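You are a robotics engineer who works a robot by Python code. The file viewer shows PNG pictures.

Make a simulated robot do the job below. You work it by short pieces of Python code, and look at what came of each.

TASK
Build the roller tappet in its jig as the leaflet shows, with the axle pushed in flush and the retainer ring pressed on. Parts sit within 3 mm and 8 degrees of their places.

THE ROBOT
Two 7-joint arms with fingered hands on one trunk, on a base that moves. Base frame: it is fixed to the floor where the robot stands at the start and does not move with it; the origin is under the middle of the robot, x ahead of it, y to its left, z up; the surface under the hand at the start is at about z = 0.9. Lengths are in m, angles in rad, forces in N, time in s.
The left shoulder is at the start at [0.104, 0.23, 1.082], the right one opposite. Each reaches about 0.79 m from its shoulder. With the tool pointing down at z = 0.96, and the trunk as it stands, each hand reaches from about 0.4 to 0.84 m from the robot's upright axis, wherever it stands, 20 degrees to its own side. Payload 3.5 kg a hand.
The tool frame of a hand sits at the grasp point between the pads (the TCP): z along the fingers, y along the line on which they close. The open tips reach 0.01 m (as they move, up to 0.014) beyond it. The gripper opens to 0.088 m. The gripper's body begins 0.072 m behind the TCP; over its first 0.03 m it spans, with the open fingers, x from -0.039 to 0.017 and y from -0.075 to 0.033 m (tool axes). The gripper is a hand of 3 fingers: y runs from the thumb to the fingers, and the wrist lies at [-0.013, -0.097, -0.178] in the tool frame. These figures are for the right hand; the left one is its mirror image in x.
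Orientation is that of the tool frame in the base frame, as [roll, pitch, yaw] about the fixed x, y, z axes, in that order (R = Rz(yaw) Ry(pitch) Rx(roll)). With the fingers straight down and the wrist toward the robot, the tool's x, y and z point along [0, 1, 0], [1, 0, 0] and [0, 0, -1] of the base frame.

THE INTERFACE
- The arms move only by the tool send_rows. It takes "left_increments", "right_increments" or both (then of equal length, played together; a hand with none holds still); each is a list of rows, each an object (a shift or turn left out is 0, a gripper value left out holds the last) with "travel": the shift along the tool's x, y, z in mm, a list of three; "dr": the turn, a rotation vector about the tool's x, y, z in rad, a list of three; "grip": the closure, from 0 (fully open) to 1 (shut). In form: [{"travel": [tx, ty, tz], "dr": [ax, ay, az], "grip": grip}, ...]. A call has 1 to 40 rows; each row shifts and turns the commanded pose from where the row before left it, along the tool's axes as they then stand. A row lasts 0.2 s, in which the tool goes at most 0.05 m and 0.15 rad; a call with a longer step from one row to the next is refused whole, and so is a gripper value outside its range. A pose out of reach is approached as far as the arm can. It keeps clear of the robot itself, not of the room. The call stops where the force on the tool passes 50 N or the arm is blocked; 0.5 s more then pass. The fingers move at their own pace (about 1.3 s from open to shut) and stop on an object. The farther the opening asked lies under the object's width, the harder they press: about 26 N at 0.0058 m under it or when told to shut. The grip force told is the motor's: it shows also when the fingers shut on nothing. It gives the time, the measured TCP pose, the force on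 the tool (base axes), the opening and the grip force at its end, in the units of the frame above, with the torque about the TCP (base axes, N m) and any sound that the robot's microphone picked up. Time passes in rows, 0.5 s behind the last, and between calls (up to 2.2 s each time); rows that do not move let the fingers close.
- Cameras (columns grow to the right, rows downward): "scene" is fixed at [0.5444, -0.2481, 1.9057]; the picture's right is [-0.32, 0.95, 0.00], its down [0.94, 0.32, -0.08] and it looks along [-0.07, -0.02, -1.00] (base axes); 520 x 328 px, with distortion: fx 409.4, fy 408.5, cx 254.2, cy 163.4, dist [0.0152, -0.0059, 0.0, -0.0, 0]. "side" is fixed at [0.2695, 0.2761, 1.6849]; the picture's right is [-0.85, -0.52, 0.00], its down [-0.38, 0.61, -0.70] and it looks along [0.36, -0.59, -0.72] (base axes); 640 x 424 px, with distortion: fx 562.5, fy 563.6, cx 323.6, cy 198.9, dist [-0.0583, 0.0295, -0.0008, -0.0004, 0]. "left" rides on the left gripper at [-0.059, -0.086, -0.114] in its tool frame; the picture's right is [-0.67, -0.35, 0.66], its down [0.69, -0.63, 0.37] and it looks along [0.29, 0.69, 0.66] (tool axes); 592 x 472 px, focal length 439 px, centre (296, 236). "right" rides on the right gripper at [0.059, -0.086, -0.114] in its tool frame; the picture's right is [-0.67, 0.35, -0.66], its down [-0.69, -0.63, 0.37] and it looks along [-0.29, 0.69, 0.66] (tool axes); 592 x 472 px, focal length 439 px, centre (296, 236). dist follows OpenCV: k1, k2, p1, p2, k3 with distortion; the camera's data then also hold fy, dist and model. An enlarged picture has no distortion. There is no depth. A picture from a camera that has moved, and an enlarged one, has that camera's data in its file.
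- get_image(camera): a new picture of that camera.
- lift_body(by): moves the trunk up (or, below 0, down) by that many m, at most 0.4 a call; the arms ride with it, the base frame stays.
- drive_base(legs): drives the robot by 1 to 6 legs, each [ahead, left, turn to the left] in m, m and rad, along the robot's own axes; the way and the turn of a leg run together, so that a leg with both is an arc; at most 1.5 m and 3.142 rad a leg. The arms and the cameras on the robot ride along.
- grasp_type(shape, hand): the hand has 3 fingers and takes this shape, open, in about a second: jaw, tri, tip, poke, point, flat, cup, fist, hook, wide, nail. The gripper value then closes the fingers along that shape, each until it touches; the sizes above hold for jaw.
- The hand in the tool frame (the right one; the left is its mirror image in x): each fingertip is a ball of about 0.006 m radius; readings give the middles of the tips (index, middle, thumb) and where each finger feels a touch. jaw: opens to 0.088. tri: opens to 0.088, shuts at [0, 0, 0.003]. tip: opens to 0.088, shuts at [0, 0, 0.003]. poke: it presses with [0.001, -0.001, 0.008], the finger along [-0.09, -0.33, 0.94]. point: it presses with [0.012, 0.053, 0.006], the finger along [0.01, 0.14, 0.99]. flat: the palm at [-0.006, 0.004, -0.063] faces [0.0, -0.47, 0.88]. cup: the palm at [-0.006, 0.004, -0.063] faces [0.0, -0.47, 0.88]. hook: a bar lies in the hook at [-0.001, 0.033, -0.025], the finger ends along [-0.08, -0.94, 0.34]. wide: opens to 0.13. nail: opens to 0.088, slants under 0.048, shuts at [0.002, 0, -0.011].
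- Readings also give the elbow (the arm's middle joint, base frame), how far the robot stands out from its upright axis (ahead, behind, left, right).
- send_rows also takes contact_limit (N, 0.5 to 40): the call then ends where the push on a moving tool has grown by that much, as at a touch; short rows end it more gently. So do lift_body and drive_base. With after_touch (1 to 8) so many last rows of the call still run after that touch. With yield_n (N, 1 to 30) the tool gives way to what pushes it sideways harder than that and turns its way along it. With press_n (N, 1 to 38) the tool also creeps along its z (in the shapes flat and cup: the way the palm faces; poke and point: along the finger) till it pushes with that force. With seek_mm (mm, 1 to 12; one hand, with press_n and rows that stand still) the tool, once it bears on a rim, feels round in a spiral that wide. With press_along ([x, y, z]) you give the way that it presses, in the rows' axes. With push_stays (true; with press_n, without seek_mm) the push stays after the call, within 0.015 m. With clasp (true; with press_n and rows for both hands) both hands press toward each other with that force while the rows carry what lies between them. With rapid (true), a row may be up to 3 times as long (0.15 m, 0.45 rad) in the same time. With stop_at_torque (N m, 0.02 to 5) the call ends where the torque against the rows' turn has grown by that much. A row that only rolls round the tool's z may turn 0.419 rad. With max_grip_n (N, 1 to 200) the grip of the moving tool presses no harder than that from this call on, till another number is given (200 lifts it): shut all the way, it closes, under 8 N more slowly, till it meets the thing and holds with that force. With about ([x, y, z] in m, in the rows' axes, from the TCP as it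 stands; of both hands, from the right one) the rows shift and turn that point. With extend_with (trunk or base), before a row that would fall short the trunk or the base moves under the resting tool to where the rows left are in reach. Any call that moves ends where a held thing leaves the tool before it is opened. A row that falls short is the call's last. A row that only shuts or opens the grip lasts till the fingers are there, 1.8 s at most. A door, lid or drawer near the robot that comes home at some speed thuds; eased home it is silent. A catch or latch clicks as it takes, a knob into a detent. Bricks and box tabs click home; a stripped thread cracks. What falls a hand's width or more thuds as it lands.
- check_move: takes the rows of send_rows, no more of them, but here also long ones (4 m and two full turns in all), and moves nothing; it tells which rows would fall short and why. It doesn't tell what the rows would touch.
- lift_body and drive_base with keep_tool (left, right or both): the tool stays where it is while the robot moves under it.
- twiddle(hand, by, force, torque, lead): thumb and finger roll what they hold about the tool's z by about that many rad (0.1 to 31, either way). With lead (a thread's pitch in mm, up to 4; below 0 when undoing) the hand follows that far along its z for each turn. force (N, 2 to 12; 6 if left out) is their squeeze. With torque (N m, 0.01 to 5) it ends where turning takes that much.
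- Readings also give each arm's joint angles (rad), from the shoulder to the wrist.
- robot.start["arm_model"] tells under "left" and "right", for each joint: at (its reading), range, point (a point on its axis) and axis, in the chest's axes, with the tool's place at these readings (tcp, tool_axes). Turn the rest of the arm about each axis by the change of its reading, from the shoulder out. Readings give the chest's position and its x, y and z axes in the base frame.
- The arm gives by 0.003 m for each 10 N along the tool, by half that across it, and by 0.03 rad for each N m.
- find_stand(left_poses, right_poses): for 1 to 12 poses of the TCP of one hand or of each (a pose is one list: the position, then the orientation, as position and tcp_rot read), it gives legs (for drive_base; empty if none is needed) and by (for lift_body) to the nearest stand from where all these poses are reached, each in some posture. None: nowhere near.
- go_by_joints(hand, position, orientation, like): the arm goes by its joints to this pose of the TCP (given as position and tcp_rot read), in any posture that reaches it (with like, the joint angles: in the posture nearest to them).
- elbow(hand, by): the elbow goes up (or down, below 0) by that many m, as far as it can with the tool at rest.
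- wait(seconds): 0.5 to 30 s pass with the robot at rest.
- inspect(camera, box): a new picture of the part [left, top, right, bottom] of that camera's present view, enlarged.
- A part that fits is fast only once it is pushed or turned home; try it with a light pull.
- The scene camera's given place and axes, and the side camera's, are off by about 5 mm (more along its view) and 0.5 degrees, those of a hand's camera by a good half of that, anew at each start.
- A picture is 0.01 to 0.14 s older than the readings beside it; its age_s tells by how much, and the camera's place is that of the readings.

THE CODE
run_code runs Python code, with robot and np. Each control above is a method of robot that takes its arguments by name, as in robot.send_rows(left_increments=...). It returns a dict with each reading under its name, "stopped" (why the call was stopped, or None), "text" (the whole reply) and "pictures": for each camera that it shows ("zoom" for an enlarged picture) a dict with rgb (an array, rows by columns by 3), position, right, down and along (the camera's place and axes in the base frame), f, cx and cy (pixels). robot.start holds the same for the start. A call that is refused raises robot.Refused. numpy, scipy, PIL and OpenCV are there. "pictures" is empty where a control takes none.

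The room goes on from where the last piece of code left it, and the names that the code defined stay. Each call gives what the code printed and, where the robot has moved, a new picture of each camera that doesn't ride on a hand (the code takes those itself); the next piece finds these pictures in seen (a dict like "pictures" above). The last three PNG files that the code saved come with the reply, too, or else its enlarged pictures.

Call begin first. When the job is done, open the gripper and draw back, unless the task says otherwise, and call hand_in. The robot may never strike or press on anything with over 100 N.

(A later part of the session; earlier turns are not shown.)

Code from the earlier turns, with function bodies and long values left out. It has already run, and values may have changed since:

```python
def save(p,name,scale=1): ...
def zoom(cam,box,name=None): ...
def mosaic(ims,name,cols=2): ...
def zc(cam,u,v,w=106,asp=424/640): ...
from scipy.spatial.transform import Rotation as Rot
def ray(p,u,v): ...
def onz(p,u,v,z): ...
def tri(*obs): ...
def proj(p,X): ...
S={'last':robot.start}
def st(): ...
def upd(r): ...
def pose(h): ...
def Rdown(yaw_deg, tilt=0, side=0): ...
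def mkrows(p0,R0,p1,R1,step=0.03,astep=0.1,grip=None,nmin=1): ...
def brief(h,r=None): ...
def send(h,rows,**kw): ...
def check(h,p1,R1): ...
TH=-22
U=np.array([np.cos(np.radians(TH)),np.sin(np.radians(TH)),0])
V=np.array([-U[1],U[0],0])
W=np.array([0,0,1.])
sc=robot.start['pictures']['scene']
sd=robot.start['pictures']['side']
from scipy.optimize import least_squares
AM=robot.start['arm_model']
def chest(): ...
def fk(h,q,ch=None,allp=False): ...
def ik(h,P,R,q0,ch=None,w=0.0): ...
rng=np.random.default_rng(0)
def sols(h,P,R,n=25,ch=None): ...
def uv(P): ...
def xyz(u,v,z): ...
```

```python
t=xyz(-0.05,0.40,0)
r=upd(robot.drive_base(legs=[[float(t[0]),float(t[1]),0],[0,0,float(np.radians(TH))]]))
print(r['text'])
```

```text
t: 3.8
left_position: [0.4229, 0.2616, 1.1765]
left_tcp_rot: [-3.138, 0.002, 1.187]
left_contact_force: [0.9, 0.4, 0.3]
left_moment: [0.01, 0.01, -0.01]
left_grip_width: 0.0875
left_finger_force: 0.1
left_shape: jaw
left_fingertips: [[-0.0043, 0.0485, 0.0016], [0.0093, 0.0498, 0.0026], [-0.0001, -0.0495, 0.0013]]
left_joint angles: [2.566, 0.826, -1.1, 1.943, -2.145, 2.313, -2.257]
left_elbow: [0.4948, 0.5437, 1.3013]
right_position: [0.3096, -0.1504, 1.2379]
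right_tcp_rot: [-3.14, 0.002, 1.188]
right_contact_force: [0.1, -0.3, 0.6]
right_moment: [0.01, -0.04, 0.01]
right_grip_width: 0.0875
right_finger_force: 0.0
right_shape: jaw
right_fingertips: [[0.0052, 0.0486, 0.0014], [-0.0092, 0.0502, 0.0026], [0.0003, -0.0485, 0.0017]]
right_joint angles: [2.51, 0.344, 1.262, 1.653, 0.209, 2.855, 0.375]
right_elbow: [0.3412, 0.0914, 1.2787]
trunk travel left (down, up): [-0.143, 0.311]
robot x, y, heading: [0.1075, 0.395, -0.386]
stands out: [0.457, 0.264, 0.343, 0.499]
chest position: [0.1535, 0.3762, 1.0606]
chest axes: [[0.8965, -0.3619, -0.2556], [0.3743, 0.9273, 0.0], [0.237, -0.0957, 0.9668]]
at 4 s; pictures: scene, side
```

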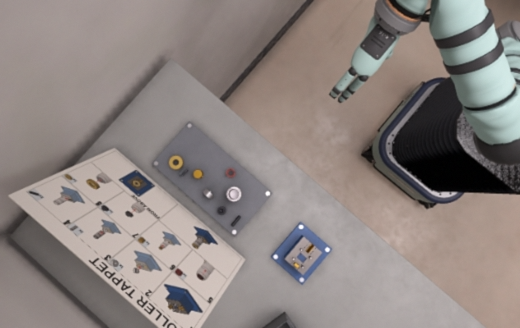

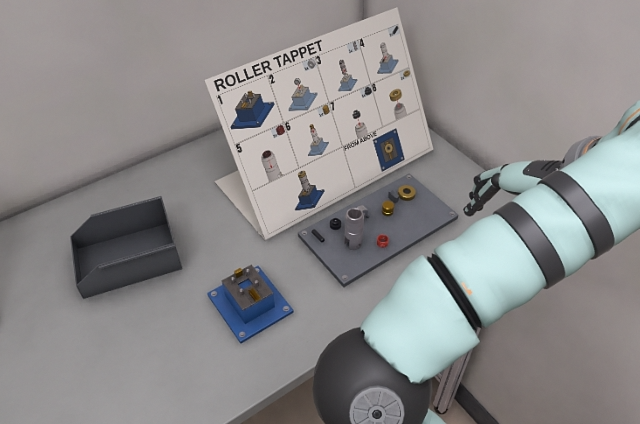

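```python
c0,C0=chest(); b0=np.array(st()['robot x, y, heading'])
def vchest(u,v,dz=0): return (c0-np.r_[b0[:2],0]+xyz(u,v,dz),C0)
qR=np.array([1.5,1.1,-0.9,1.7,1.65,-1.9,1.9])
for stand in [(0.0,0.22,0),(0.03,0.22,0.1)]:
  print('stand',stand); ch=vchest(*stand)
  for yaw in (-52,-22,23,68):
    for P in ([0.646,-0.1,0.98],[0.646,-0.1,1.1],[0.617,-0.27,0.92],[0.531,-0.452,0.925]):
      q,e=ik('right',np.array(P),Rdown(yaw),qR,ch,w=0.01)
      print(yaw,P,q,round(e,4),uv(fk('right',q,ch,True)[3]))
print('left')
ch=vchest(0.0,0.22,0)
for P,R in [(xyz(0.62,0.32,1.03),Rdown(-22-80,20)),(xyz(0.45,0.45,1.1),Rdown(-22-30))]:
  print(P,R[:,2])
  for m,q,e in sols('left',P,R,25,ch)[:8]: print(round(m,2),q,uv(e))
```

```text
stand (0.0, 0.22, 0)
-52 [0.646, -0.1, 0.98] [ 1.8527  0.6469 -1.1532  1.3895  1.779  -2.2051  2.3348] 0.0002 [ 0.4059 -0.0591  1.1086]
-52 [0.646, -0.1, 1.1] [ 2.0998  0.6341 -1.1483  1.1707  1.9926 -2.3263  2.2426] 0.0002 [ 0.3913 -0.0347  1.1805]
-52 [0.617, -0.27, 0.92] [ 1.5341  0.95   -0.9856  1.4561  1.4828 -1.9041  1.9016] 0.0 [ 0.3689 -0.168   1.0534]
-52 [0.531, -0.452, 0.925] [ 1.3338  1.2914 -0.8395  1.3447  1.4811 -1.5521  1.3582] 0.0001 [ 0.2957 -0.252   1.0618]
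-22 [0.646, -0.1, 0.98] [ 1.6932  0.7385 -0.9519  1.5243  1.5853 -1.8989  1.6633] 0.0001 [ 0.399  -0.0999  1.0753]
-22 [0.646, -0.1, 1.1] [ 1.9331  0.7169 -0.8955  1.3178  1.8106 -2.0808  1.6206] 0.0001 [ 0.3964 -0.0739  1.1447]
-22 [0.617, -0.27, 0.92] [ 1.4149  1.0291 -0.8409  1.4932  1.4774 -1.5542  1.195 ] 0.0001 [ 0.3486 -0.1966  1.0385]
-22 [0.531, -0.452, 0.925] [ 1.1945  1.2761 -0.6021  1.2524  1.6663 -1.3842  0.599 ] 0.0003 [ 0.2854 -0.259   1.0415]
23 [0.646, -0.1, 0.98] [ 1.5322  0.7168 -0.6656  1.4065  1.7585 -1.678   0.6056] 0.0002 [ 0.3934 -0.1116  1.0345]
23 [0.646, -0.1, 1.1] [ 1.7903  0.6788 -0.5916  1.1885  1.9412 -1.9348  0.667 ] 0.0002 [ 0.402  -0.0795  1.1073]
23 [0.617, -0.27, 0.92] [ 1.3007  0.8816 -0.4699  1.2177  1.8337 -1.6306  0.1216] 0.0003 [ 0.3557 -0.1763  0.9995]
23 [0.531, -0.452, 0.925] [ 1.3304  1.0282 -0.2827  0.7007  2.0051 -1.8367 -0.3753] 0.0005 [ 0.3376 -0.2094  1.0331]
68 [0.646, -0.1, 0.98] [ 1.5943  0.475  -0.3625  0.9177  2.1335 -2.1486 -0.1639] 0.0004 [ 0.4083 -0.0443  1.0344]
68 [0.646, -0.1, 1.1] [ 1.9431  0.4514 -0.3163  0.5432  2.2392 -2.359  -0.0976] 0.001 [ 0.4042 -0.007   1.1394]
68 [0.617, -0.27, 0.92] [ 1.6177  0.6274 -0.3181  0.4148  2.1247 -2.2117 -0.686 ] 0.0017 [ 0.4026 -0.086   1.0572]
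68 [0.531, -0.452, 0.925] [ 1.656   0.9447 -0.8343  0.1946  2.4895 -2.0876 -1.1678] 0.2383 [ 0.3741 -0.1579  1.0885]
stand (0.03, 0.22, 0.1)
-52 [0.646, -0.1, 0.98] [ 1.6536  0.6496 -1.1947  1.5824  1.619  -2.1581  2.4765] 0.0001 [ 0.4342 -0.0776  1.1482]
-52 [0.646, -0.1, 1.1] [ 1.9404  0.7202 -1.2304  1.5216  1.9248 -2.234   2.4528] 0.0002 [ 0.4283 -0.0722  1.238 ]
-52 [0.617, -0.27, 0.92] [ 1.3394  0.9591 -1.0393  1.5942  1.2934 -1.7727  1.9968] 0.0001 [ 0.3808 -0.1857  1.105 ]
-52 [0.531, -0.452, 0.925] [ 1.1321  1.3319 -0.9157  1.4924  1.3084 -1.3197  1.4639] 0.0002 [ 0.2993 -0.2694  1.1335]
-22 [0.646, -0.1, 0.98] [ 1.5009  0.7549 -1.0306  1.7109  1.3855 -1.7971  1.7712] 0.0 [ 0.4181 -0.121   1.1202]
-22 [0.646, -0.1, 1.1] [ 1.7275  0.7925 -0.9538  1.6482  1.6898 -1.9892  1.7852] 0.0 [ 0.4245 -0.1116  1.1902]
-22 [0.617, -0.27, 0.92] [ 1.2372  1.059  -0.9397  1.6297  1.2648 -1.3499  1.2801] 0.0002 [ 0.3557 -0.2157  1.1008]
-22 [0.531, -0.452, 0.925] [ 0.9739  1.3306 -0.6935  1.4034  1.5391 -1.0703  0.6159] 0.0003 [ 0.2814 -0.2779  1.1168]
23 [0.646, -0.1, 0.98] [ 1.3336  0.774  -0.7761  1.6113  1.5779 -1.4517  0.6195] 0.0002 [ 0.4006 -0.1429  1.0846]
23 [0.646, -0.1, 1.1] [ 1.532   0.766  -0.6449  1.545   1.8142 -1.7528  0.7352] 0.0002 [ 0.4191 -0.125   1.1405]
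23 [0.617, -0.27, 0.92] [ 1.0681  0.9091 -0.5235  1.3789  1.7144 -1.3823  0.0515] 0.0003 [ 0.3499 -0.2001  1.0503]
23 [0.531, -0.452, 0.925] [ 0.9908  1.0073 -0.1744  0.9449  1.9426 -1.6538 -0.4386] 0.0004 [ 0.3255 -0.2312  1.0626]
68 [0.646, -0.1, 0.98] [ 1.3186  0.5056 -0.4256  1.2041  2.0201 -1.9537 -0.2226] 0.0003 [ 0.4139 -0.0775  1.056 ]
68 [0.646, -0.1, 1.1] [ 1.5454  0.5188 -0.3447  1.1284  2.22   -2.2188  0.0269] 0.0003 [ 0.4347 -0.0617  1.1243]
68 [0.617, -0.27, 0.92] [ 1.2629  0.6441 -0.2767  0.8149  2.0701 -2.0692 -0.6724] 0.0005 [ 0.401  -0.1236  1.0605]
68 [0.531, -0.452, 0.925] [ 1.4737  0.9074 -0.8853  0.1968  2.5701 -2.0243 -1.2959] 0.1276 [ 0.4002 -0.1633  1.1355]
left
[0.6947 0.0644 1.03  ] [ 0.0711  0.3345 -0.9397]
0.85 [ 1.9632  0.6908 -1.1374  0.9271 -1.988   2.0091  1.8032] [0.3984 0.5034 1.1448]
0.82 [ 2.1496  0.7296 -1.5909  0.9302 -1.4946  1.7591  1.8439] [0.3849 0.5006 1.1881]
0.6 [ 1.8821  0.6413 -0.9149  0.9236 -2.2601  2.159   1.7333] [0.4039 0.4976 1.1231]
0.52 [ 1.81    0.5695 -0.6816  0.9198  2.2926 -2.3397  0.2064] [0.4083 0.4864 1.1014]
0.5 [ 1.8632  0.6258 -0.8583  0.9229  2.3612 -2.2007  0.1217] [0.4051 0.4955 1.1177]
0.46 [ 1.8959  0.6519 -0.955   0.9246  2.4026 -2.1307  0.0773] [0.403  0.4991 1.127 ]
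0.39 [ 1.7733  0.5144 -0.5342  0.9173  2.2447 -2.4694  0.2836] [0.4103 0.4765 1.0888]
0.36 [ 1.765   0.499  -0.4959  0.9167  2.2343 -2.5057  0.3053] [0.4107 0.4736 1.0857]
[0.5858 0.2487 1.1   ] [ 0.  0. -1.]
0.36 [-0.0219  2.2012  0.7744  1.9852  2.4557 -1.2192  0.6299] [0.1553 0.6924 1.233 ]
0.22 [ 1.3131  1.1111 -0.0157  2.0801 -2.6454  2.5645  2.6563] [0.3185 0.6722 1.0472]
0.11 [ 2.6239 -0.2937  1.8224  2.1218 -0.6501 -2.3632 -0.8128] [0.2801 0.2441 1.2174]
0.08 [ 2.8876 -0.1888  2.1296  2.1144 -1.0327 -1.9299 -1.0638] [0.2356 0.2568 1.2759]
0.06 [ 0.3469  2.4538  0.2437  2.0075 -0.9312  0.9447  2.9392] [0.12   0.6466 1.2879]
0.06 [ 1.3466  1.3328 -0.1856  2.0825 -2.2269  2.1405  2.9456] [0.2803 0.703  1.0865]
0.05 [ 1.3472  1.3348 -0.1875  2.0825 -2.2239  2.1371  2.9474] [0.2799 0.7033 1.0869]
0.05 [ 0.3398  2.4405  0.2592  2.007  -0.9535  0.9557  2.9512] [0.1215 0.6493 1.2856]
at 4 s; pictures: none, as the robot has not moved
```

```python
def eul(R): return Rot.from_matrix(R).as_euler('xyz').tolist()
def gbj(h,P,R,like=None):
    kw={} if like is None else {'like':[float(x) for x in like]}
    return upd(robot.go_by_joints(hand=h,position=[float(x) for x in P],orientation=eul(R),**kw))
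P=xyz(0.52,0.14,1.17);R=Rdown(-22)
q,e=ik('right',P,R,np.array([1.9,0.8,-0.95,1.4,1.8,-2.0,1.7]),w=0.01);print(q,e)
try:
    r=gbj('right',P,R,q); brief('right'); print(r['right_joint angles'],uv(r['right_elbow']))
except robot.Refused as ex: print(ex)
P=xyz(0.50,0.60,1.17);R=Rdown(-22-40)
q,e=ik('left',P,R,np.array([1.8,0.7,-0.9,1.3,1.9,-2.0,0.8]),w=0.01);print(q,e)
PL,RL,qL=P,R,q
```

```text
[ 1.9037  1.2815 -0.8013  1.5606  2.1679 -2.1606  1.4409] 4.6759126119753344e-05
it found no way there; nothing moved
[ 1.8439  1.1652 -0.6655  1.5168  2.3567 -2.0247  0.8493] 3.912947214809081e-05
at 4 s; pictures: scene, side
```

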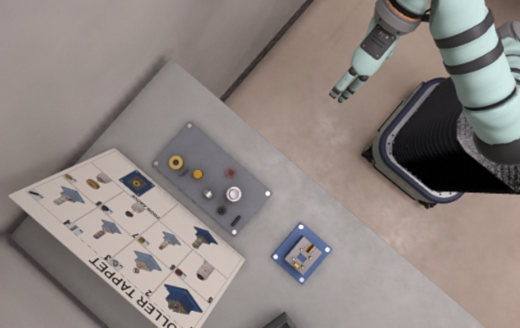

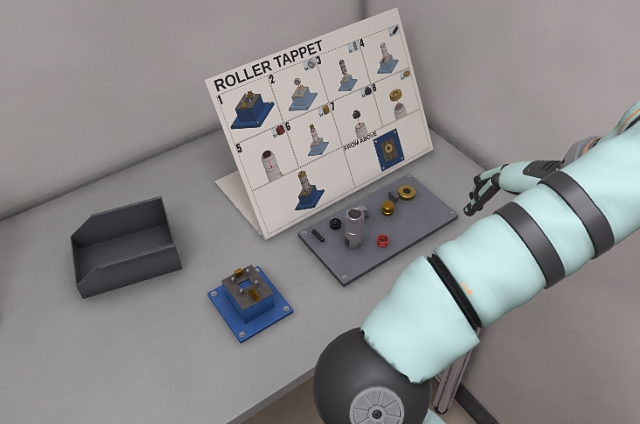

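```python
def trace(h,qs,n=6):
    for a,b in zip(qs[:-1],qs[1:]):
        for t in np.linspace(0,1,n+1)[1:]:
            q=np.array(a)*(1-t)+np.array(b)*t
            pts=fk(h,q,None,True);p,R=fk(h,q)
            print(q.round(2),'elb',uv(pts[3]).round(2),'wr',uv(pts[5]).round(2),'tcp',uv(p).round(2),'z',uv(R[:,2]).round(2))
qr0=np.array(st()['right_joint angles']);ql0=np.array(st()['left_joint angles'])
qr1=np.array([1.9037,1.2815,-0.8013,1.5606,2.1679,-2.1606,1.4409])
trace('right',[qr0,qr1],10);print()
trace('left',[ql0,qL],10)
```

```text
[2.45 0.44 1.06 1.64 0.4  2.35 0.48] elb [0.29 0.18 1.27] wr [ 0.2  -0.03  1.44] tcp [ 0.25 -0.1   1.26] z [-0.28 -0.34 -0.9 ]
[2.39 0.53 0.85 1.63 0.6  1.85 0.59] elb [0.3  0.16 1.27] wr [ 0.18 -0.02  1.46] tcp [ 0.14 -0.15  1.32] z [-0.61 -0.54 -0.58]
[2.33 0.63 0.64 1.63 0.8  1.35 0.69] elb [0.3  0.13 1.26] wr [0.16 0.01 1.48] tcp [ 0.05 -0.15  1.42] z [-0.88 -0.47 -0.12]
[2.27 0.72 0.44 1.62 0.99 0.85 0.8 ] elb [0.3  0.11 1.25] wr [0.16 0.05 1.49] tcp [ 0.01 -0.07  1.55] z [-0.94 -0.11  0.32]
[2.21 0.81 0.23 1.61 1.19 0.35 0.91] elb [0.3  0.08 1.24] wr [0.18 0.08 1.5 ] tcp [0.04 0.06 1.64] z [-0.74  0.38  0.56]
[ 2.15  0.91  0.02  1.6   1.38 -0.15  1.01] elb [0.3  0.06 1.22] wr [0.22 0.11 1.49] tcp [0.15 0.21 1.66] z [-0.33  0.81  0.48]
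[ 2.09  1.   -0.18  1.59  1.58 -0.66  1.12] elb [0.29 0.04 1.21] wr [0.26 0.14 1.48] tcp [0.3  0.3  1.59] z [0.1  0.99 0.11]
[ 2.02  1.09 -0.39  1.58  1.78 -1.16  1.23] elb [0.28 0.01 1.2 ] wr [0.32 0.15 1.45] tcp [0.43 0.32 1.46] z [ 0.35  0.85 -0.4 ]
[ 1.96  1.19 -0.59  1.57  1.97 -1.66  1.33] elb [ 0.27 -0.01  1.18] wr [0.37 0.15 1.4 ] tcp [0.51 0.25 1.3 ] z [ 0.3   0.46 -0.84]
[ 1.9   1.28 -0.8   1.56  2.17 -2.16  1.44] elb [ 0.26 -0.03  1.17] wr [0.42 0.13 1.35] tcp [0.52 0.14 1.17] z [ 0.  0. -1.]

[ 2.49  0.86 -1.06  1.9  -1.69  1.88 -1.95] elb [0.27 0.7  1.29] wr [0.22 0.43 1.37] tcp [0.26 0.36 1.18] z [-0.3  -0.28 -0.91]
[ 2.42  0.89 -1.01  1.86 -1.24  1.45 -1.64] elb [0.28 0.72 1.27] wr [0.25 0.45 1.38] tcp [0.22 0.32 1.23] z [-0.61 -0.56 -0.56]
[ 2.35  0.93 -0.97  1.82 -0.79  1.01 -1.33] elb [0.28 0.73 1.26] wr [0.27 0.47 1.38] tcp [0.2  0.29 1.32] z [-0.7  -0.72  0.02]
[ 2.28  0.96 -0.93  1.77 -0.34  0.58 -1.01] elb [0.29 0.74 1.24] wr [0.3  0.49 1.38] tcp [0.24 0.3  1.42] z [-0.41 -0.68  0.61]
[ 2.2   1.   -0.88  1.73  0.11  0.14 -0.7 ] elb [0.29 0.76 1.23] wr [0.33 0.52 1.38] tcp [0.34 0.35 1.49] z [ 0.17 -0.48  0.86]
[ 2.13  1.03 -0.84  1.69  0.56 -0.29 -0.39] elb [0.29 0.77 1.21] wr [0.35 0.55 1.38] tcp [0.46 0.41 1.49] z [ 0.73 -0.24  0.64]
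[ 2.06  1.06 -0.8   1.64  1.01 -0.72 -0.08] elb [0.29 0.79 1.2 ] wr [0.38 0.58 1.38] tcp [0.55 0.47 1.42] z [ 0.99 -0.07  0.07]
[ 1.99  1.1  -0.75  1.6   1.46 -1.16  0.23] elb [0.29 0.8  1.18] wr [0.4  0.61 1.37] tcp [0.58 0.52 1.32] z [ 0.85 -0.01 -0.52]
[ 1.92  1.13 -0.71  1.56  1.91 -1.59  0.54] elb [0.29 0.81 1.17] wr [0.42 0.64 1.36] tcp [0.55 0.56 1.23] z [ 0.45 -0.01 -0.9 ]
[ 1.84  1.17 -0.67  1.52  2.36 -2.02  0.85] elb [0.28 0.82 1.16] wr [0.43 0.67 1.35] tcp [0.5  0.6  1.17] z [-0.  0. -1.]
at 4 s; pictures: none, as the robot has not moved
```

```python
def cost(h,qs,other):
    c=0
    for a,b in zip(qs[:-1],qs[1:]):
        c+=0.02*np.linalg.norm(np.array(a)-b)
        for t in np.linspace(0,1,7)[1:]:
            q=np.array(a)*(1-t)+np.array(b)*t
            pts=np.array(fk(h,q,None,True))
            for P in (pts[3],pts[5],pts[7]):
                u,v,z=uv(P)
                c+=max(0,z-1.48)*3+max(0,1.15-z)*3+max(0,u-0.72)*3+max(0,-0.15-v)*3+max(0,0.22-u)*2
                c+=max(0,0.25-np.min(np.linalg.norm(other-P,axis=1)))*3
    return c
def armpts(h,q):
    p=np.array(fk(h,q,None,True)); return np.array([p[3],(p[3]+p[5])/2,p[5],(p[5]+p[7])/2,p[7]])
def search(h,qa,qb,other,n=350):
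    rg=np.array(AM[h]['range']);best=(qa+qb)/2;bc=cost(h,[qa,best,qb],other)
    for i in range(n):
        c=np.clip(best+rng.normal(0,0.25,7)*(rng.random(7)<0.5),rg[:,0]+.2,rg[:,1]-.2)
        k=cost(h,[qa,c,qb],other)
        if k<bc: best,bc=c,k
    return best,bc
qm,c=search('right',qr0,qr1,armpts('left',ql0));print(c);trace('right',[qr0,qm,qr1],5)
qml,c=search('left',ql0,qL,armpts('right',qr1));print(c);trace('left',[ql0,qml,qL],5)
```

```text
0.29033812834062644
[2.38 0.43 1.   1.4  0.5  2.42 0.47] elb [0.3  0.18 1.26] wr [ 0.28 -0.01  1.47] tcp [ 0.32 -0.1   1.3 ] z [-0.3  -0.53 -0.79]
[2.24 0.52 0.73 1.14 0.79 1.99 0.57] elb [0.32 0.15 1.23] wr [0.35 0.03 1.49] tcp [ 0.33 -0.14  1.39] z [-0.52 -0.83 -0.22]
[2.11 0.62 0.46 0.88 1.08 1.55 0.66] elb [0.33 0.12 1.2 ] wr [0.45 0.05 1.45] tcp [ 0.41 -0.15  1.47] z [-0.44 -0.78  0.44]
[1.97 0.71 0.19 0.63 1.37 1.12 0.76] elb [0.34 0.1  1.17] wr [0.54 0.04 1.37] tcp [ 0.55 -0.13  1.47] z [-0.05 -0.52  0.85]
[ 1.84  0.8  -0.07  0.37  1.66  0.68  0.85] elb [0.34 0.07 1.14] wr [ 0.59 -0.01  1.25] tcp [ 0.69 -0.15  1.37] z [ 0.44 -0.26  0.86]
[ 1.85  0.89 -0.22  0.61  1.76  0.12  0.97] elb [0.32 0.05 1.15] wr [ 0.55 -0.01  1.32] tcp [ 0.68 -0.03  1.47] z [0.45 0.35 0.82]
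[ 1.87  0.99 -0.36  0.85  1.86 -0.45  1.09] elb [0.31 0.03 1.16] wr [0.51 0.02 1.36] tcp [0.65 0.11 1.47] z [0.39 0.82 0.42]
[ 1.88  1.09 -0.51  1.08  1.97 -1.02  1.21] elb [0.3  0.01 1.16] wr [0.48 0.05 1.38] tcp [0.62 0.2  1.39] z [ 0.29  0.93 -0.21]
[ 1.89  1.18 -0.66  1.32  2.07 -1.59  1.32] elb [ 0.28 -0.01  1.17] wr [0.45 0.09 1.37] tcp [0.57 0.21 1.26] z [ 0.15  0.61 -0.78]
[ 1.9   1.28 -0.8   1.56  2.17 -2.16  1.44] elb [ 0.26 -0.03  1.17] wr [0.42 0.13 1.35] tcp [0.52 0.14 1.17] z [ 0.  0. -1.]
0.14160656077864364
[ 2.46  0.89 -1.06  1.93 -1.74  1.93 -2.01] elb [0.27 0.71 1.28] wr [0.23 0.44 1.36] tcp [0.27 0.38 1.17] z [-0.29 -0.23 -0.93]
[ 2.36  0.95 -1.02  1.92 -1.34  1.55 -1.76] elb [0.28 0.74 1.26] wr [0.26 0.47 1.36] tcp [0.24 0.35 1.19] z [-0.58 -0.48 -0.66]
[ 2.25  1.01 -0.98  1.91 -0.94  1.17 -1.51] elb [0.29 0.76 1.24] wr [0.29 0.49 1.35] tcp [0.22 0.33 1.25] z [-0.71 -0.68 -0.19]
[ 2.15  1.07 -0.93  1.9  -0.54  0.79 -1.26] elb [0.29 0.78 1.22] wr [0.32 0.52 1.34] tcp [0.25 0.33 1.33] z [-0.56 -0.75  0.36]
[ 2.05  1.13 -0.89  1.9  -0.14  0.41 -1.01] elb [0.29 0.8  1.19] wr [0.34 0.55 1.33] tcp [0.33 0.36 1.4 ] z [-0.13 -0.65  0.75]
[ 2.01  1.13 -0.85  1.82  0.36 -0.07 -0.64] elb [0.29 0.81 1.19] wr [0.36 0.57 1.33] tcp [0.44 0.42 1.44] z [ 0.53 -0.35  0.77]
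[ 1.97  1.14 -0.8   1.74  0.86 -0.56 -0.27] elb [0.29 0.81 1.18] wr [0.38 0.59 1.34] tcp [0.54 0.49 1.4 ] z [ 0.96 -0.07  0.27]
[ 1.93  1.15 -0.76  1.67  1.36 -1.05  0.11] elb [0.29 0.82 1.17] wr [0.4  0.62 1.35] tcp [0.58 0.54 1.31] z [ 0.91  0.03 -0.41]
[ 1.88  1.16 -0.71  1.59  1.86 -1.54  0.48] elb [0.29 0.82 1.16] wr [0.42 0.64 1.35] tcp [0.56 0.57 1.22] z [ 0.49  0.02 -0.87]
[ 1.84  1.17 -0.67  1.52  2.36 -2.02  0.85] elb [0.28 0.82 1.16] wr [0.43 0.67 1.35] tcp [0.5  0.6  1.17] z [-0.  0. -1.]
at 4 s; pictures: none, as the robot has not moved
```

```python
def walk(h,qs,n):
    for a,b in zip(qs[:-1],qs[1:]):
        for t in np.linspace(0,1,n+1)[1:]:
            q=np.array(a)*(1-t)+np.array(b)*t
            p,R=fk(h,q)
            try:
                r=gbj(h,p,R,q)
            except robot.Refused as ex:
                print('refused',q,ex); return False
            qq=np.array(r[h+'_joint angles'])
            print(q.round(2),qq.round(2),r['stopped'],r['t'])
            if r['stopped'] or np.abs(qq-q).max()>0.7: return False
    return True
walk('right',[qr0,qm,qr1],3)
```

```text
[2.29 0.49 0.82 1.23 0.69 2.13 0.53] [2.31 0.49 0.83 1.22 0.68 2.11 0.54] None 5.7
[2.06 0.65 0.37 0.8  1.18 1.41 0.69] [2.21 0.44 0.95 0.83 0.64 1.1  0.87] None 7.4
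refused [ 1.8408  0.7958 -0.0724  0.3694  1.6619  0.6846  0.852 ] it found no way there; nothing moved
at 7 s; pictures: scene, side
```

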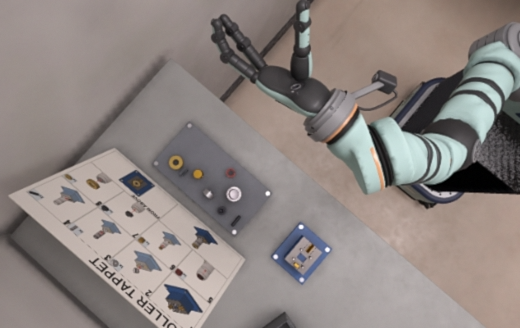

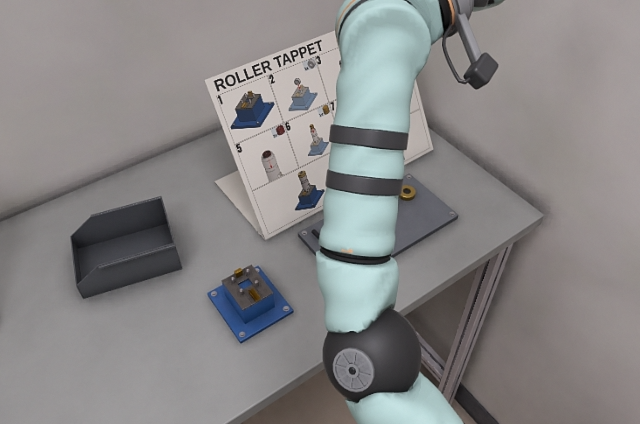

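```python
qa=np.array(st()['right_joint angles'])
qm2=np.array([1.95,0.8,0.0,0.8,1.45,0.2,1.05])
trace('right',[qa,qm2,qr1],4)
walk('right',[qa,qm2,qr1],4)
```

```text
[2.15 0.53 0.71 0.82 0.84 0.88 0.92] elb [0.33 0.14 1.21] wr [0.47 0.05 1.44] tcp [ 0.45 -0.12  1.55] z [-0.3  -0.5   0.81]
[2.08 0.62 0.47 0.81 1.05 0.65 0.96] elb [0.33 0.12 1.2 ] wr [0.47 0.05 1.44] tcp [ 0.47 -0.08  1.59] z [-0.21 -0.23  0.95]
[2.02 0.71 0.24 0.81 1.25 0.43 1.01] elb [0.33 0.1  1.18] wr [0.48 0.05 1.42] tcp [ 0.51 -0.03  1.61] z [-0.06  0.06  1.  ]
[1.95 0.8  0.   0.8  1.45 0.2  1.05] elb [0.33 0.07 1.17] wr [0.5  0.04 1.4 ] tcp [0.57 0.02 1.59] z [0.12 0.34 0.93]
[ 1.94  0.92 -0.2   0.99  1.63 -0.39  1.15] elb [0.31 0.05 1.17] wr [0.46 0.06 1.42] tcp [0.56 0.15 1.57] z [0.23 0.82 0.52]
[ 1.93  1.04 -0.4   1.18  1.81 -0.98  1.25] elb [0.3  0.02 1.17] wr [0.44 0.08 1.42] tcp [0.57 0.24 1.45] z [ 0.3   0.94 -0.14]
[ 1.92  1.16 -0.6   1.37  1.99 -1.57  1.34] elb [ 0.28 -0.01  1.17] wr [0.43 0.11 1.39] tcp [0.56 0.23 1.29] z [ 0.23  0.62 -0.75]
[ 1.9   1.28 -0.8   1.56  2.17 -2.16  1.44] elb [ 0.26 -0.03  1.17] wr [0.42 0.13 1.35] tcp [0.52 0.14 1.17] z [ 0.  0. -1.]
[2.15 0.53 0.71 0.82 0.84 0.88 0.92] [2.19 0.53 0.72 0.82 0.84 0.87 0.89] None 9.2
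[2.08 0.62 0.47 0.81 1.05 0.65 0.96] [2.11 0.62 0.48 0.82 1.06 0.63 0.92] None 10.9
[2.02 0.71 0.24 0.81 1.25 0.43 1.01] [2.04 0.7  0.28 0.82 1.26 0.4  0.96] None 11.8
[1.95 0.8  0.   0.8  1.45 0.2  1.05] [1.94 0.79 0.02 0.83 1.55 0.2  0.93] None 12.8
[ 1.94  0.92 -0.2   0.99  1.63 -0.39  1.15] [ 1.9   0.94 -0.23  1.03  1.6  -0.35  1.2 ] None 13.9
[ 1.93  1.04 -0.4   1.18  1.81 -0.98  1.25] [ 1.93  1.06 -0.41  1.21  1.81 -0.97  1.27] None 15.2
[ 1.92  1.16 -0.6   1.37  1.99 -1.57  1.34] [ 1.94  1.18 -0.64  1.38  2.01 -1.54  1.34] None 17.1
[ 1.9   1.28 -0.8   1.56  2.17 -2.16  1.44] [ 1.94  1.31 -0.86  1.57  2.18 -2.11  1.42] None 18.3
at 18 s; pictures: scene, side
```

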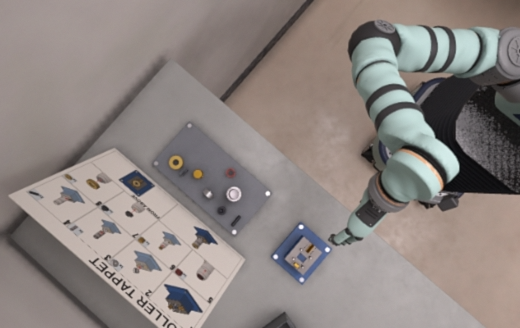

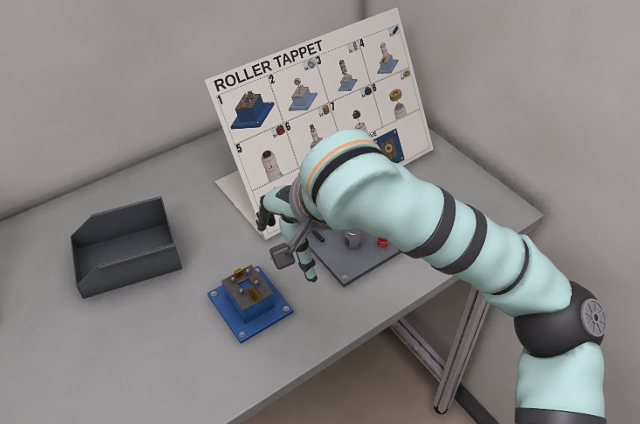

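```python
ok=walk('left',[ql0,qml,qL],4)
brief('left');brief('right')
```

```text
[ 2.44  0.9  -1.05  1.93 -1.64  1.84 -1.94] [ 2.44  0.9  -1.03  1.93 -1.65  1.86 -1.94] None 20.2
[ 2.31  0.98 -1.    1.92 -1.14  1.36 -1.63] [ 2.33  0.99 -1.02  1.93 -1.12  1.35 -1.63] None 21.3
[ 2.18  1.05 -0.95  1.91 -0.64  0.89 -1.32] [ 2.29  1.1  -1.08  1.92 -0.49  0.86 -1.42] None 22.7
[ 2.05  1.13 -0.89  1.9  -0.14  0.41 -1.01] [ 2.07  1.14 -0.92  1.91 -0.08  0.41 -1.05] None 23.8
[ 2.    1.14 -0.84  1.8   0.48 -0.2  -0.54] [ 2.01  1.15 -0.85  1.82  0.44 -0.21 -0.48] None 25.6
[ 1.95  1.15 -0.78  1.71  1.11 -0.81 -0.08] [ 1.94  1.16 -0.79  1.73  1.09 -0.8  -0.04] None 26.8
[ 1.89  1.16 -0.72  1.61  1.73 -1.41  0.38] [ 1.93  1.18 -0.75  1.62  1.75 -1.41  0.39] None 28.2
[ 1.84  1.17 -0.67  1.52  2.36 -2.02  0.85] [ 1.86  1.2  -0.71  1.53  2.37 -1.98  0.83] None 29.6
left p [0.6902 0.3682 1.1612] rot [-3.135, 0.006, 0.493] F [-0.6, -0.6, 0.7] M [0.01, 0.02, -0.01] w 0.0879 gf 0.1 stopped None
right p [ 0.5375 -0.0655  1.1593] rot [-3.135, -0.001, 1.189] F [-0.1, -0.5, 0.0] M [0.0, -0.03, 0.03] w 0.0878 gf 0.1 stopped None
at 30 s; pictures: scene, side
```

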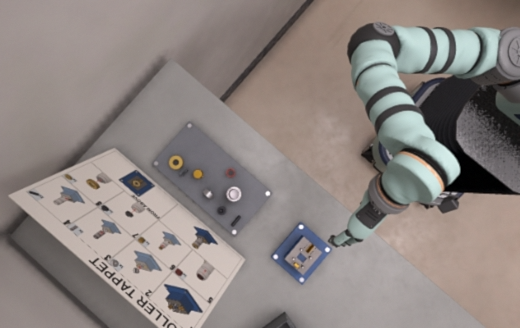

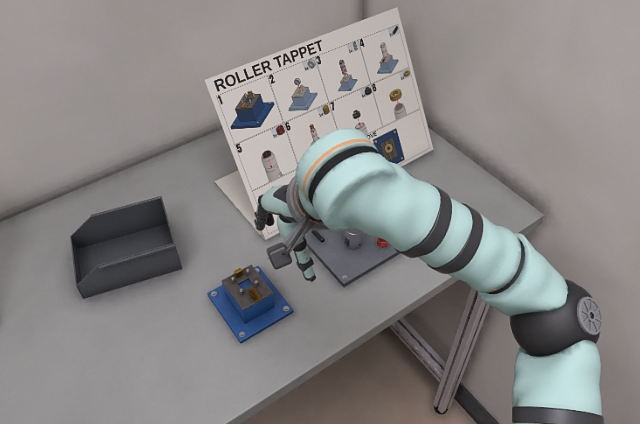

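```python
r=upd(robot.lift_body(by=0.06)); print(r['chest position'],r['chest axes'],r['stopped'])
r=upd(robot.drive_base(legs=[[0.09,-0.18,0]])); print(r['text'])
print(uv(np.r_[r['robot x, y, heading'][:2],0]),uv(r['right_elbow']),uv(r['right_position']),uv(r['left_position']))
```

```text
[0.1286, 0.3869, 1.124] [[0.9138, -0.368, -0.1721], [0.3736, 0.9276, 0.0002], [0.1596, -0.0644, 0.9851]] None
t: 33.1
left_position: [0.7043, 0.1669, 1.2211]
left_tcp_rot: [-3.133, 0.005, 0.493]
left_contact_force: [-0.3, -0.2, -0.1]
left_moment: [-0.01, 0.03, -0.01]
left_grip_width: 0.0879
left_finger_force: 0.0
left_shape: jaw
left_fingertips: [[-0.0043, 0.0485, 0.0016], [0.0093, 0.0498, 0.0026], [-0.0001, -0.0495, 0.0013]]
left_joint angles: [1.838, 1.168, -0.862, 1.44, 2.337, -1.848, 0.688]
left_elbow: [0.5559, 0.4685, 1.2358]
right_position: [0.5505, -0.2684, 1.2184]
right_tcp_rot: [-3.129, -0.004, 1.189]
right_contact_force: [-0.3, -0.5, -0.4]
right_moment: [0.01, -0.01, -0.04]
right_grip_width: 0.0878
right_finger_force: 0.2
right_shape: jaw
right_fingertips: [[0.0052, 0.0486, 0.0014], [-0.0092, 0.0502, 0.0026], [0.0003, -0.0485, 0.0017]]
right_joint angles: [1.916, 1.269, -1.023, 1.491, 2.112, -1.944, 1.297]
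right_elbow: [0.2183, -0.3132, 1.2541]
trunk travel left (down, up): [-0.202, 0.253]
robot x, y, heading: [0.1179, 0.1968, -0.382]
stands out: [0.637, 0.255, 0.489, 0.502]
chest position: [0.1427, 0.1836, 1.1234]
chest axes: [[0.914, -0.3671, -0.1729], [0.3728, 0.9279, 0.0006], [0.1602, -0.065, 0.9849]]
[0.0356 0.2266 0.    ] [ 0.3197 -0.2086  1.2541] [ 0.611  -0.0426  1.2184] [0.5905 0.4186 1.2211]
at 33 s; pictures: scene, side
```

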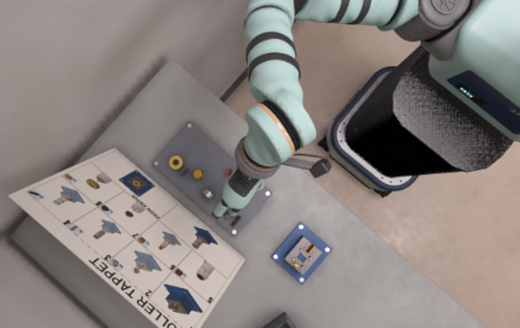

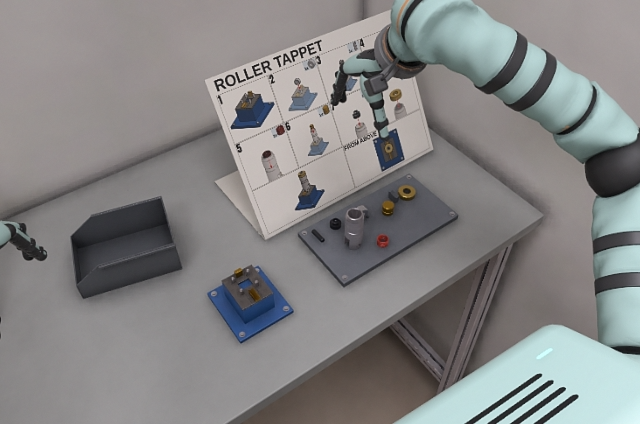

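```python
def err(h,P,R):
    p,r=pose(h); return (np.array(P)-p),Rot.from_matrix(r.T@R).as_rotvec()
def move(h,P,R=None,step=0.03,astep=0.1,grip=None,fix=1,tol=0.0004,atol=0.004,quiet=False,**kw):
    P=np.array(P,float)
    p0,R0=pose(h)
    if R is None: R=R0
    rows=mkrows(p0,R0,P,R,step,astep,grip)
    for i in range(0,len(rows),40):
        r=send(h,rows[i:i+40],**kw)
        if r['stopped']: break
    for k in range(fix):
        if r['stopped']: break
        e,a=err(h,P,R)
        if np.linalg.norm(e)<tol and np.linalg.norm(a)<atol: break
        if np.linalg.norm(e)>0.012: print('large error',e); break
        p0,R0=pose(h); r=send(h,mkrows(p0,R0,P,R),**kw)
    e,a=err(h,P,R)
    if not quiet: print(h,'at',uv(pose(h)[0]),'err mm',(uv(e)*1000).round(1),'deg',np.degrees(a).round(2),'F',r[h+'_contact_force'],'w',r[h+'_grip_width'],'gf',r[h+'_finger_force'],'stop',r['stopped'])
    return r
J=np.array([0.646,-0.1006,0.96]);print(uv(J))
P=J+[0,0,0.10];R=Rdown(-22)
r=move('right',P+[0,0,0.08],R,fix=0)
r=move('right',P,R,fix=0)
r=move('right',P,R,fix=0)
r=move('right',P,R,fix=0)
for i in range(3):
    r=upd(robot.wait(seconds=0.5)); print(r['right_position'],r['right_tcp_rot'],r['robot x, y, heading'])
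print(r['right_joint angles'],uv(r['right_elbow']),r['chest position'])
def img(cam): return robot.get_image(camera=cam)['pictures'][cam]
p=img('right');save(p,'a.png');print({a:b for a,b in p.items() if a!='rgb'})
```

```text
[0.6366 0.1487 0.96  ]
right at [0.6372 0.1516 1.1404] err mm [-0.5 -2.9 -0.4] deg [-0.26  0.17  0.01] F [0.0, 0.4, -1.0] w 0.0878 gf 0.1 stop None
right at [0.6367 0.1446 1.059 ] err mm [-0.   4.1  1. ] deg [ 0.21 -0.11  0.07] F [-0.4, 0.0, -0.7] w 0.0878 gf 0.0 stop None
right at [0.6363 0.1496 1.0601] err mm [ 0.3 -0.8 -0.1] deg [ 0.09  0.   -0.05] F [0.5, -0.1, -0.8] w 0.0878 gf 0.0 stop None
right at [0.6369 0.1495 1.0606] err mm [-0.2 -0.7 -0.6] deg [ 0.15 -0.06  0.18] F [-0.2, 0.5, -0.1] w 0.0878 gf 0.2 stop None
[0.6465, -0.0998, 1.0606] [3.137, -0.001, 1.19] [0.1179, 0.197, -0.382]
[0.6465, -0.0998, 1.0606] [3.137, -0.001, 1.19] [0.1179, 0.197, -0.382]
[0.6465, -0.0999, 1.0606] [3.137, -0.001, 1.19] [0.1179, 0.197, -0.382]
[1.803, 0.848, -1.211, 1.609, 1.702, -1.719, 1.703] [ 0.4002 -0.1156  1.2005] [0.1435, 0.1849, 1.1234]
{'position': array([ 0.5883, -0.0135,  1.1736]), 'right': array([ 0.0716, -0.7506,  0.6568]), 'down': array([-0.839 , -0.4015, -0.3673]), 'along': array([ 0.5394, -0.5247, -0.6585]), 'f': 438.9, 'cx': 296.0, 'cy': 236.0, 'age_s': 0.086}
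at 39 s; pictures: scene, side, a.png
```

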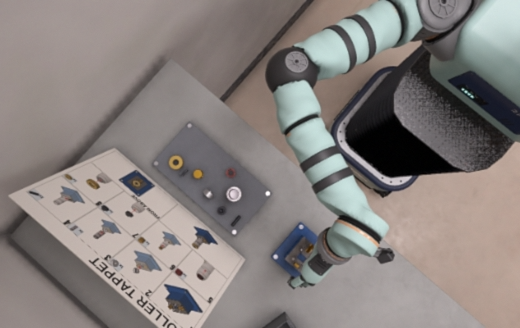

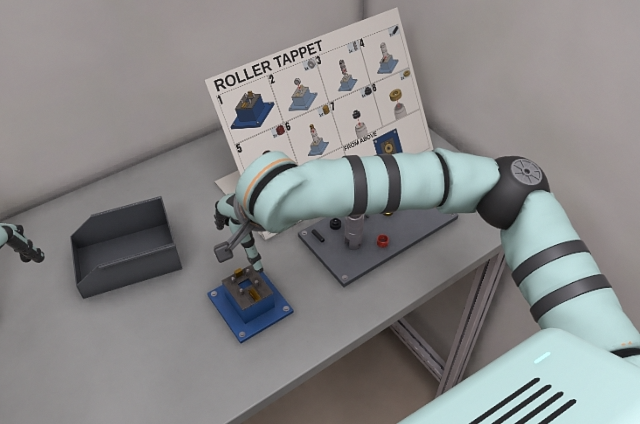

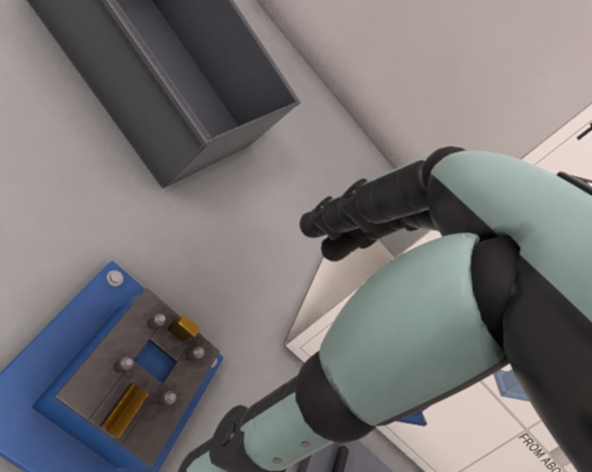

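```python
sdn=seen['side']
for px in [(71,235),(83,297),(181,268),(161,197),(178,246),(96,264)]: print(px,uv(onz(sdn,*px,0.905)),uv(onz(sdn,*px,0.97)))
CAM={'left':np.array([-0.059,-0.086,-0.114]),'right':np.array([0.059,-0.086,-0.114])}
def viewpose(h,T,az,el,dist,dt=None):
    # camera looks at T along azimuth az (deg, table frame, 0 = +u), el deg below horizontal
    R=Rdown(TH+az,el-44)
    d=R@np.array([0,np.cos(np.radians(44)),np.sin(np.radians(44))])
    return np.array(T)-d*dist-R@CAM[h],R
r=upd(robot.grasp_type(shape='fist',hand='left'))
P,R=viewpose('left',J+[0,0,0.02],-90,22,0.32)
print(uv(P),check('left',P,R))
q,e=ik('left',P,R,np.array(st()['left_joint angles']),w=0.01);print(q,e,[uv(x) for x in fk('left',q,None,True)[3:]])
```

```text
(71, 235) [0.9557 0.3353 0.905 ] [0.8882 0.3371 0.97  ]
(83, 297) [0.8097 0.3655 0.905 ] [0.7545 0.3648 0.97  ]
(181, 268) [0.7673 0.2052 0.905 ] [0.7155 0.2178 0.97  ]
(161, 197) [0.9464 0.1589 0.905 ] [0.8797 0.1754 0.97  ]
(178, 246) [0.815  0.1873 0.905 ] [0.7593 0.2014 0.97  ]
(96, 264) [0.8636 0.3222 0.905 ] [0.8038 0.3251 0.97  ]
[0.6956 0.323  1.0264] every row is in reach
left fingertips at the last pose, as now bent (base frame): [[0.77, 0.06, 1.067], [0.782, 0.055, 1.064], [0.746, 0.035, 1.049]]
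[ 1.5985  0.4957 -0.5716  0.3926  2.5199 -1.879  -0.7669] 0.0011857184604371195 [array([0.4225, 0.4926, 1.1262]), array([0.5177, 0.5035, 1.1234]), array([0.7081, 0.4795, 1.1549]), array([0.7081, 0.4324, 1.1266]), array([0.6956, 0.323 , 1.0264])]
at 41 s; pictures: scene, side
```

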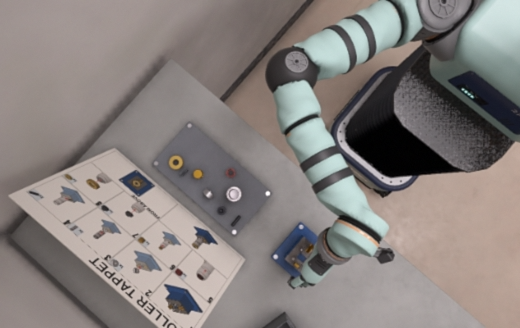

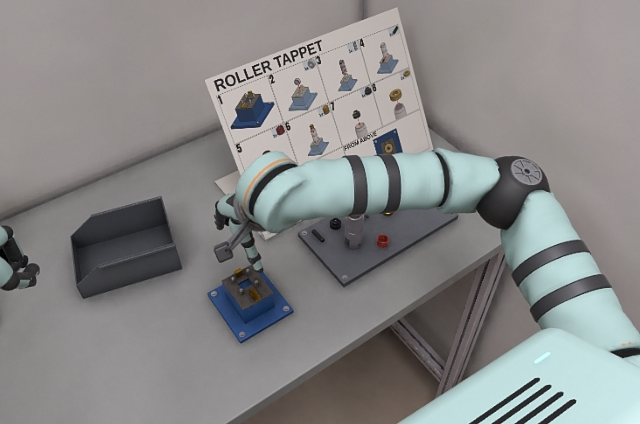

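```python
r=move('left',P+[0,0,0.03],R,fix=0); r=move('left',P,R,fix=0)
PLv,RLv=P,R
print(r['left_joint angles'])
def zat(cam,X,size,p=None):
    # zoom about world point X; size = width of view in m
    p=p or img(cam)
    u,v=proj(p,X)[0]; d=(np.array(X)-p['position'])@p['along']
    H,Wd=p['rgb'].shape[:2]
    w=max(size*p['f']/d,Wd/6.); h=w*H/Wd
    w=min(w,Wd);h=min(h,H)
    l=int(round(np.clip(u-w/2,0,Wd-w)));t=int(round(np.clip(v-h/2,0,H-h)))
    return zoom(cam,[l,t,min(Wd,int(l+w)),min(H,int(t+h))])
a=img('left');b=zat('left',J+[0,0,0.005],0.09,a)
ims=[a,b]
for sh in ('tip','tri'):
    r=upd(robot.grasp_type(shape=sh,hand='right')); print(sh,r['right_fingertips'])
    for g in (0.4,0.7,0.85):
        r=send('right',[{'grip':g}]); print(g,r['right_grip_width'],r['right_fingertips'])
        if g==0.7: ims+= [img('right'),zat('left',pose('right')[0]+[0,0,0.02],0.15)]
mosaic(ims,'a.png')
```

```text
left at [0.6999 0.3231 1.0576] err mm [-4.3 -0.1 -1.2] deg [ 0.32  0.06 -0.29] F [-0.3, 0.3, -0.2] w 0.0 gf 0.0 stop None
left at [0.692  0.3206 1.0264] err mm [ 3.6  2.4 -0. ] deg [-0.42 -0.03  0.23] F [-0.3, -0.6, 0.8] w 0.0 gf 0.0 stop None
[1.531, 0.545, -0.546, 0.586, 2.482, -1.836, -0.681]
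tip [[0.0007, 0.0478, 0.0021], [-0.0071, -0.0031, -0.038], [0.0003, -0.0485, 0.0017]]
0.4 0.0512 [[0.0, 0.0323, 0.0036], [-0.0067, -0.0031, -0.0387], [0.0008, -0.0336, 0.0011]]
0.7 0.0216 [[0.0008, 0.0159, 0.0028], [-0.0071, -0.0026, -0.0402], [0.0001, -0.017, 0.002]]
0.85 0.0119 [[0.0001, 0.011, 0.003], [-0.0071, -0.0026, -0.0402], [-0.0003, -0.0111, 0.0022]]
tri [[0.0065, 0.0487, 0.0034], [-0.0085, 0.0429, 0.0041], [0.0001, -0.0488, 0.0015]]
0.4 0.052 [[0.0063, 0.0319, 0.0032], [-0.0069, 0.0324, 0.0037], [0.0, -0.0315, 0.0027]]
0.7 0.0237 [[0.0072, 0.0169, 0.0026], [-0.007, 0.017, 0.0029], [-0.0001, -0.0152, 0.0016]]
0.85 0.0141 [[0.0065, 0.013, 0.004], [-0.0076, 0.0132, 0.0033], [-0.0004, -0.0135, 0.0024]]
at 55 s; pictures: scene, side, a.png
```

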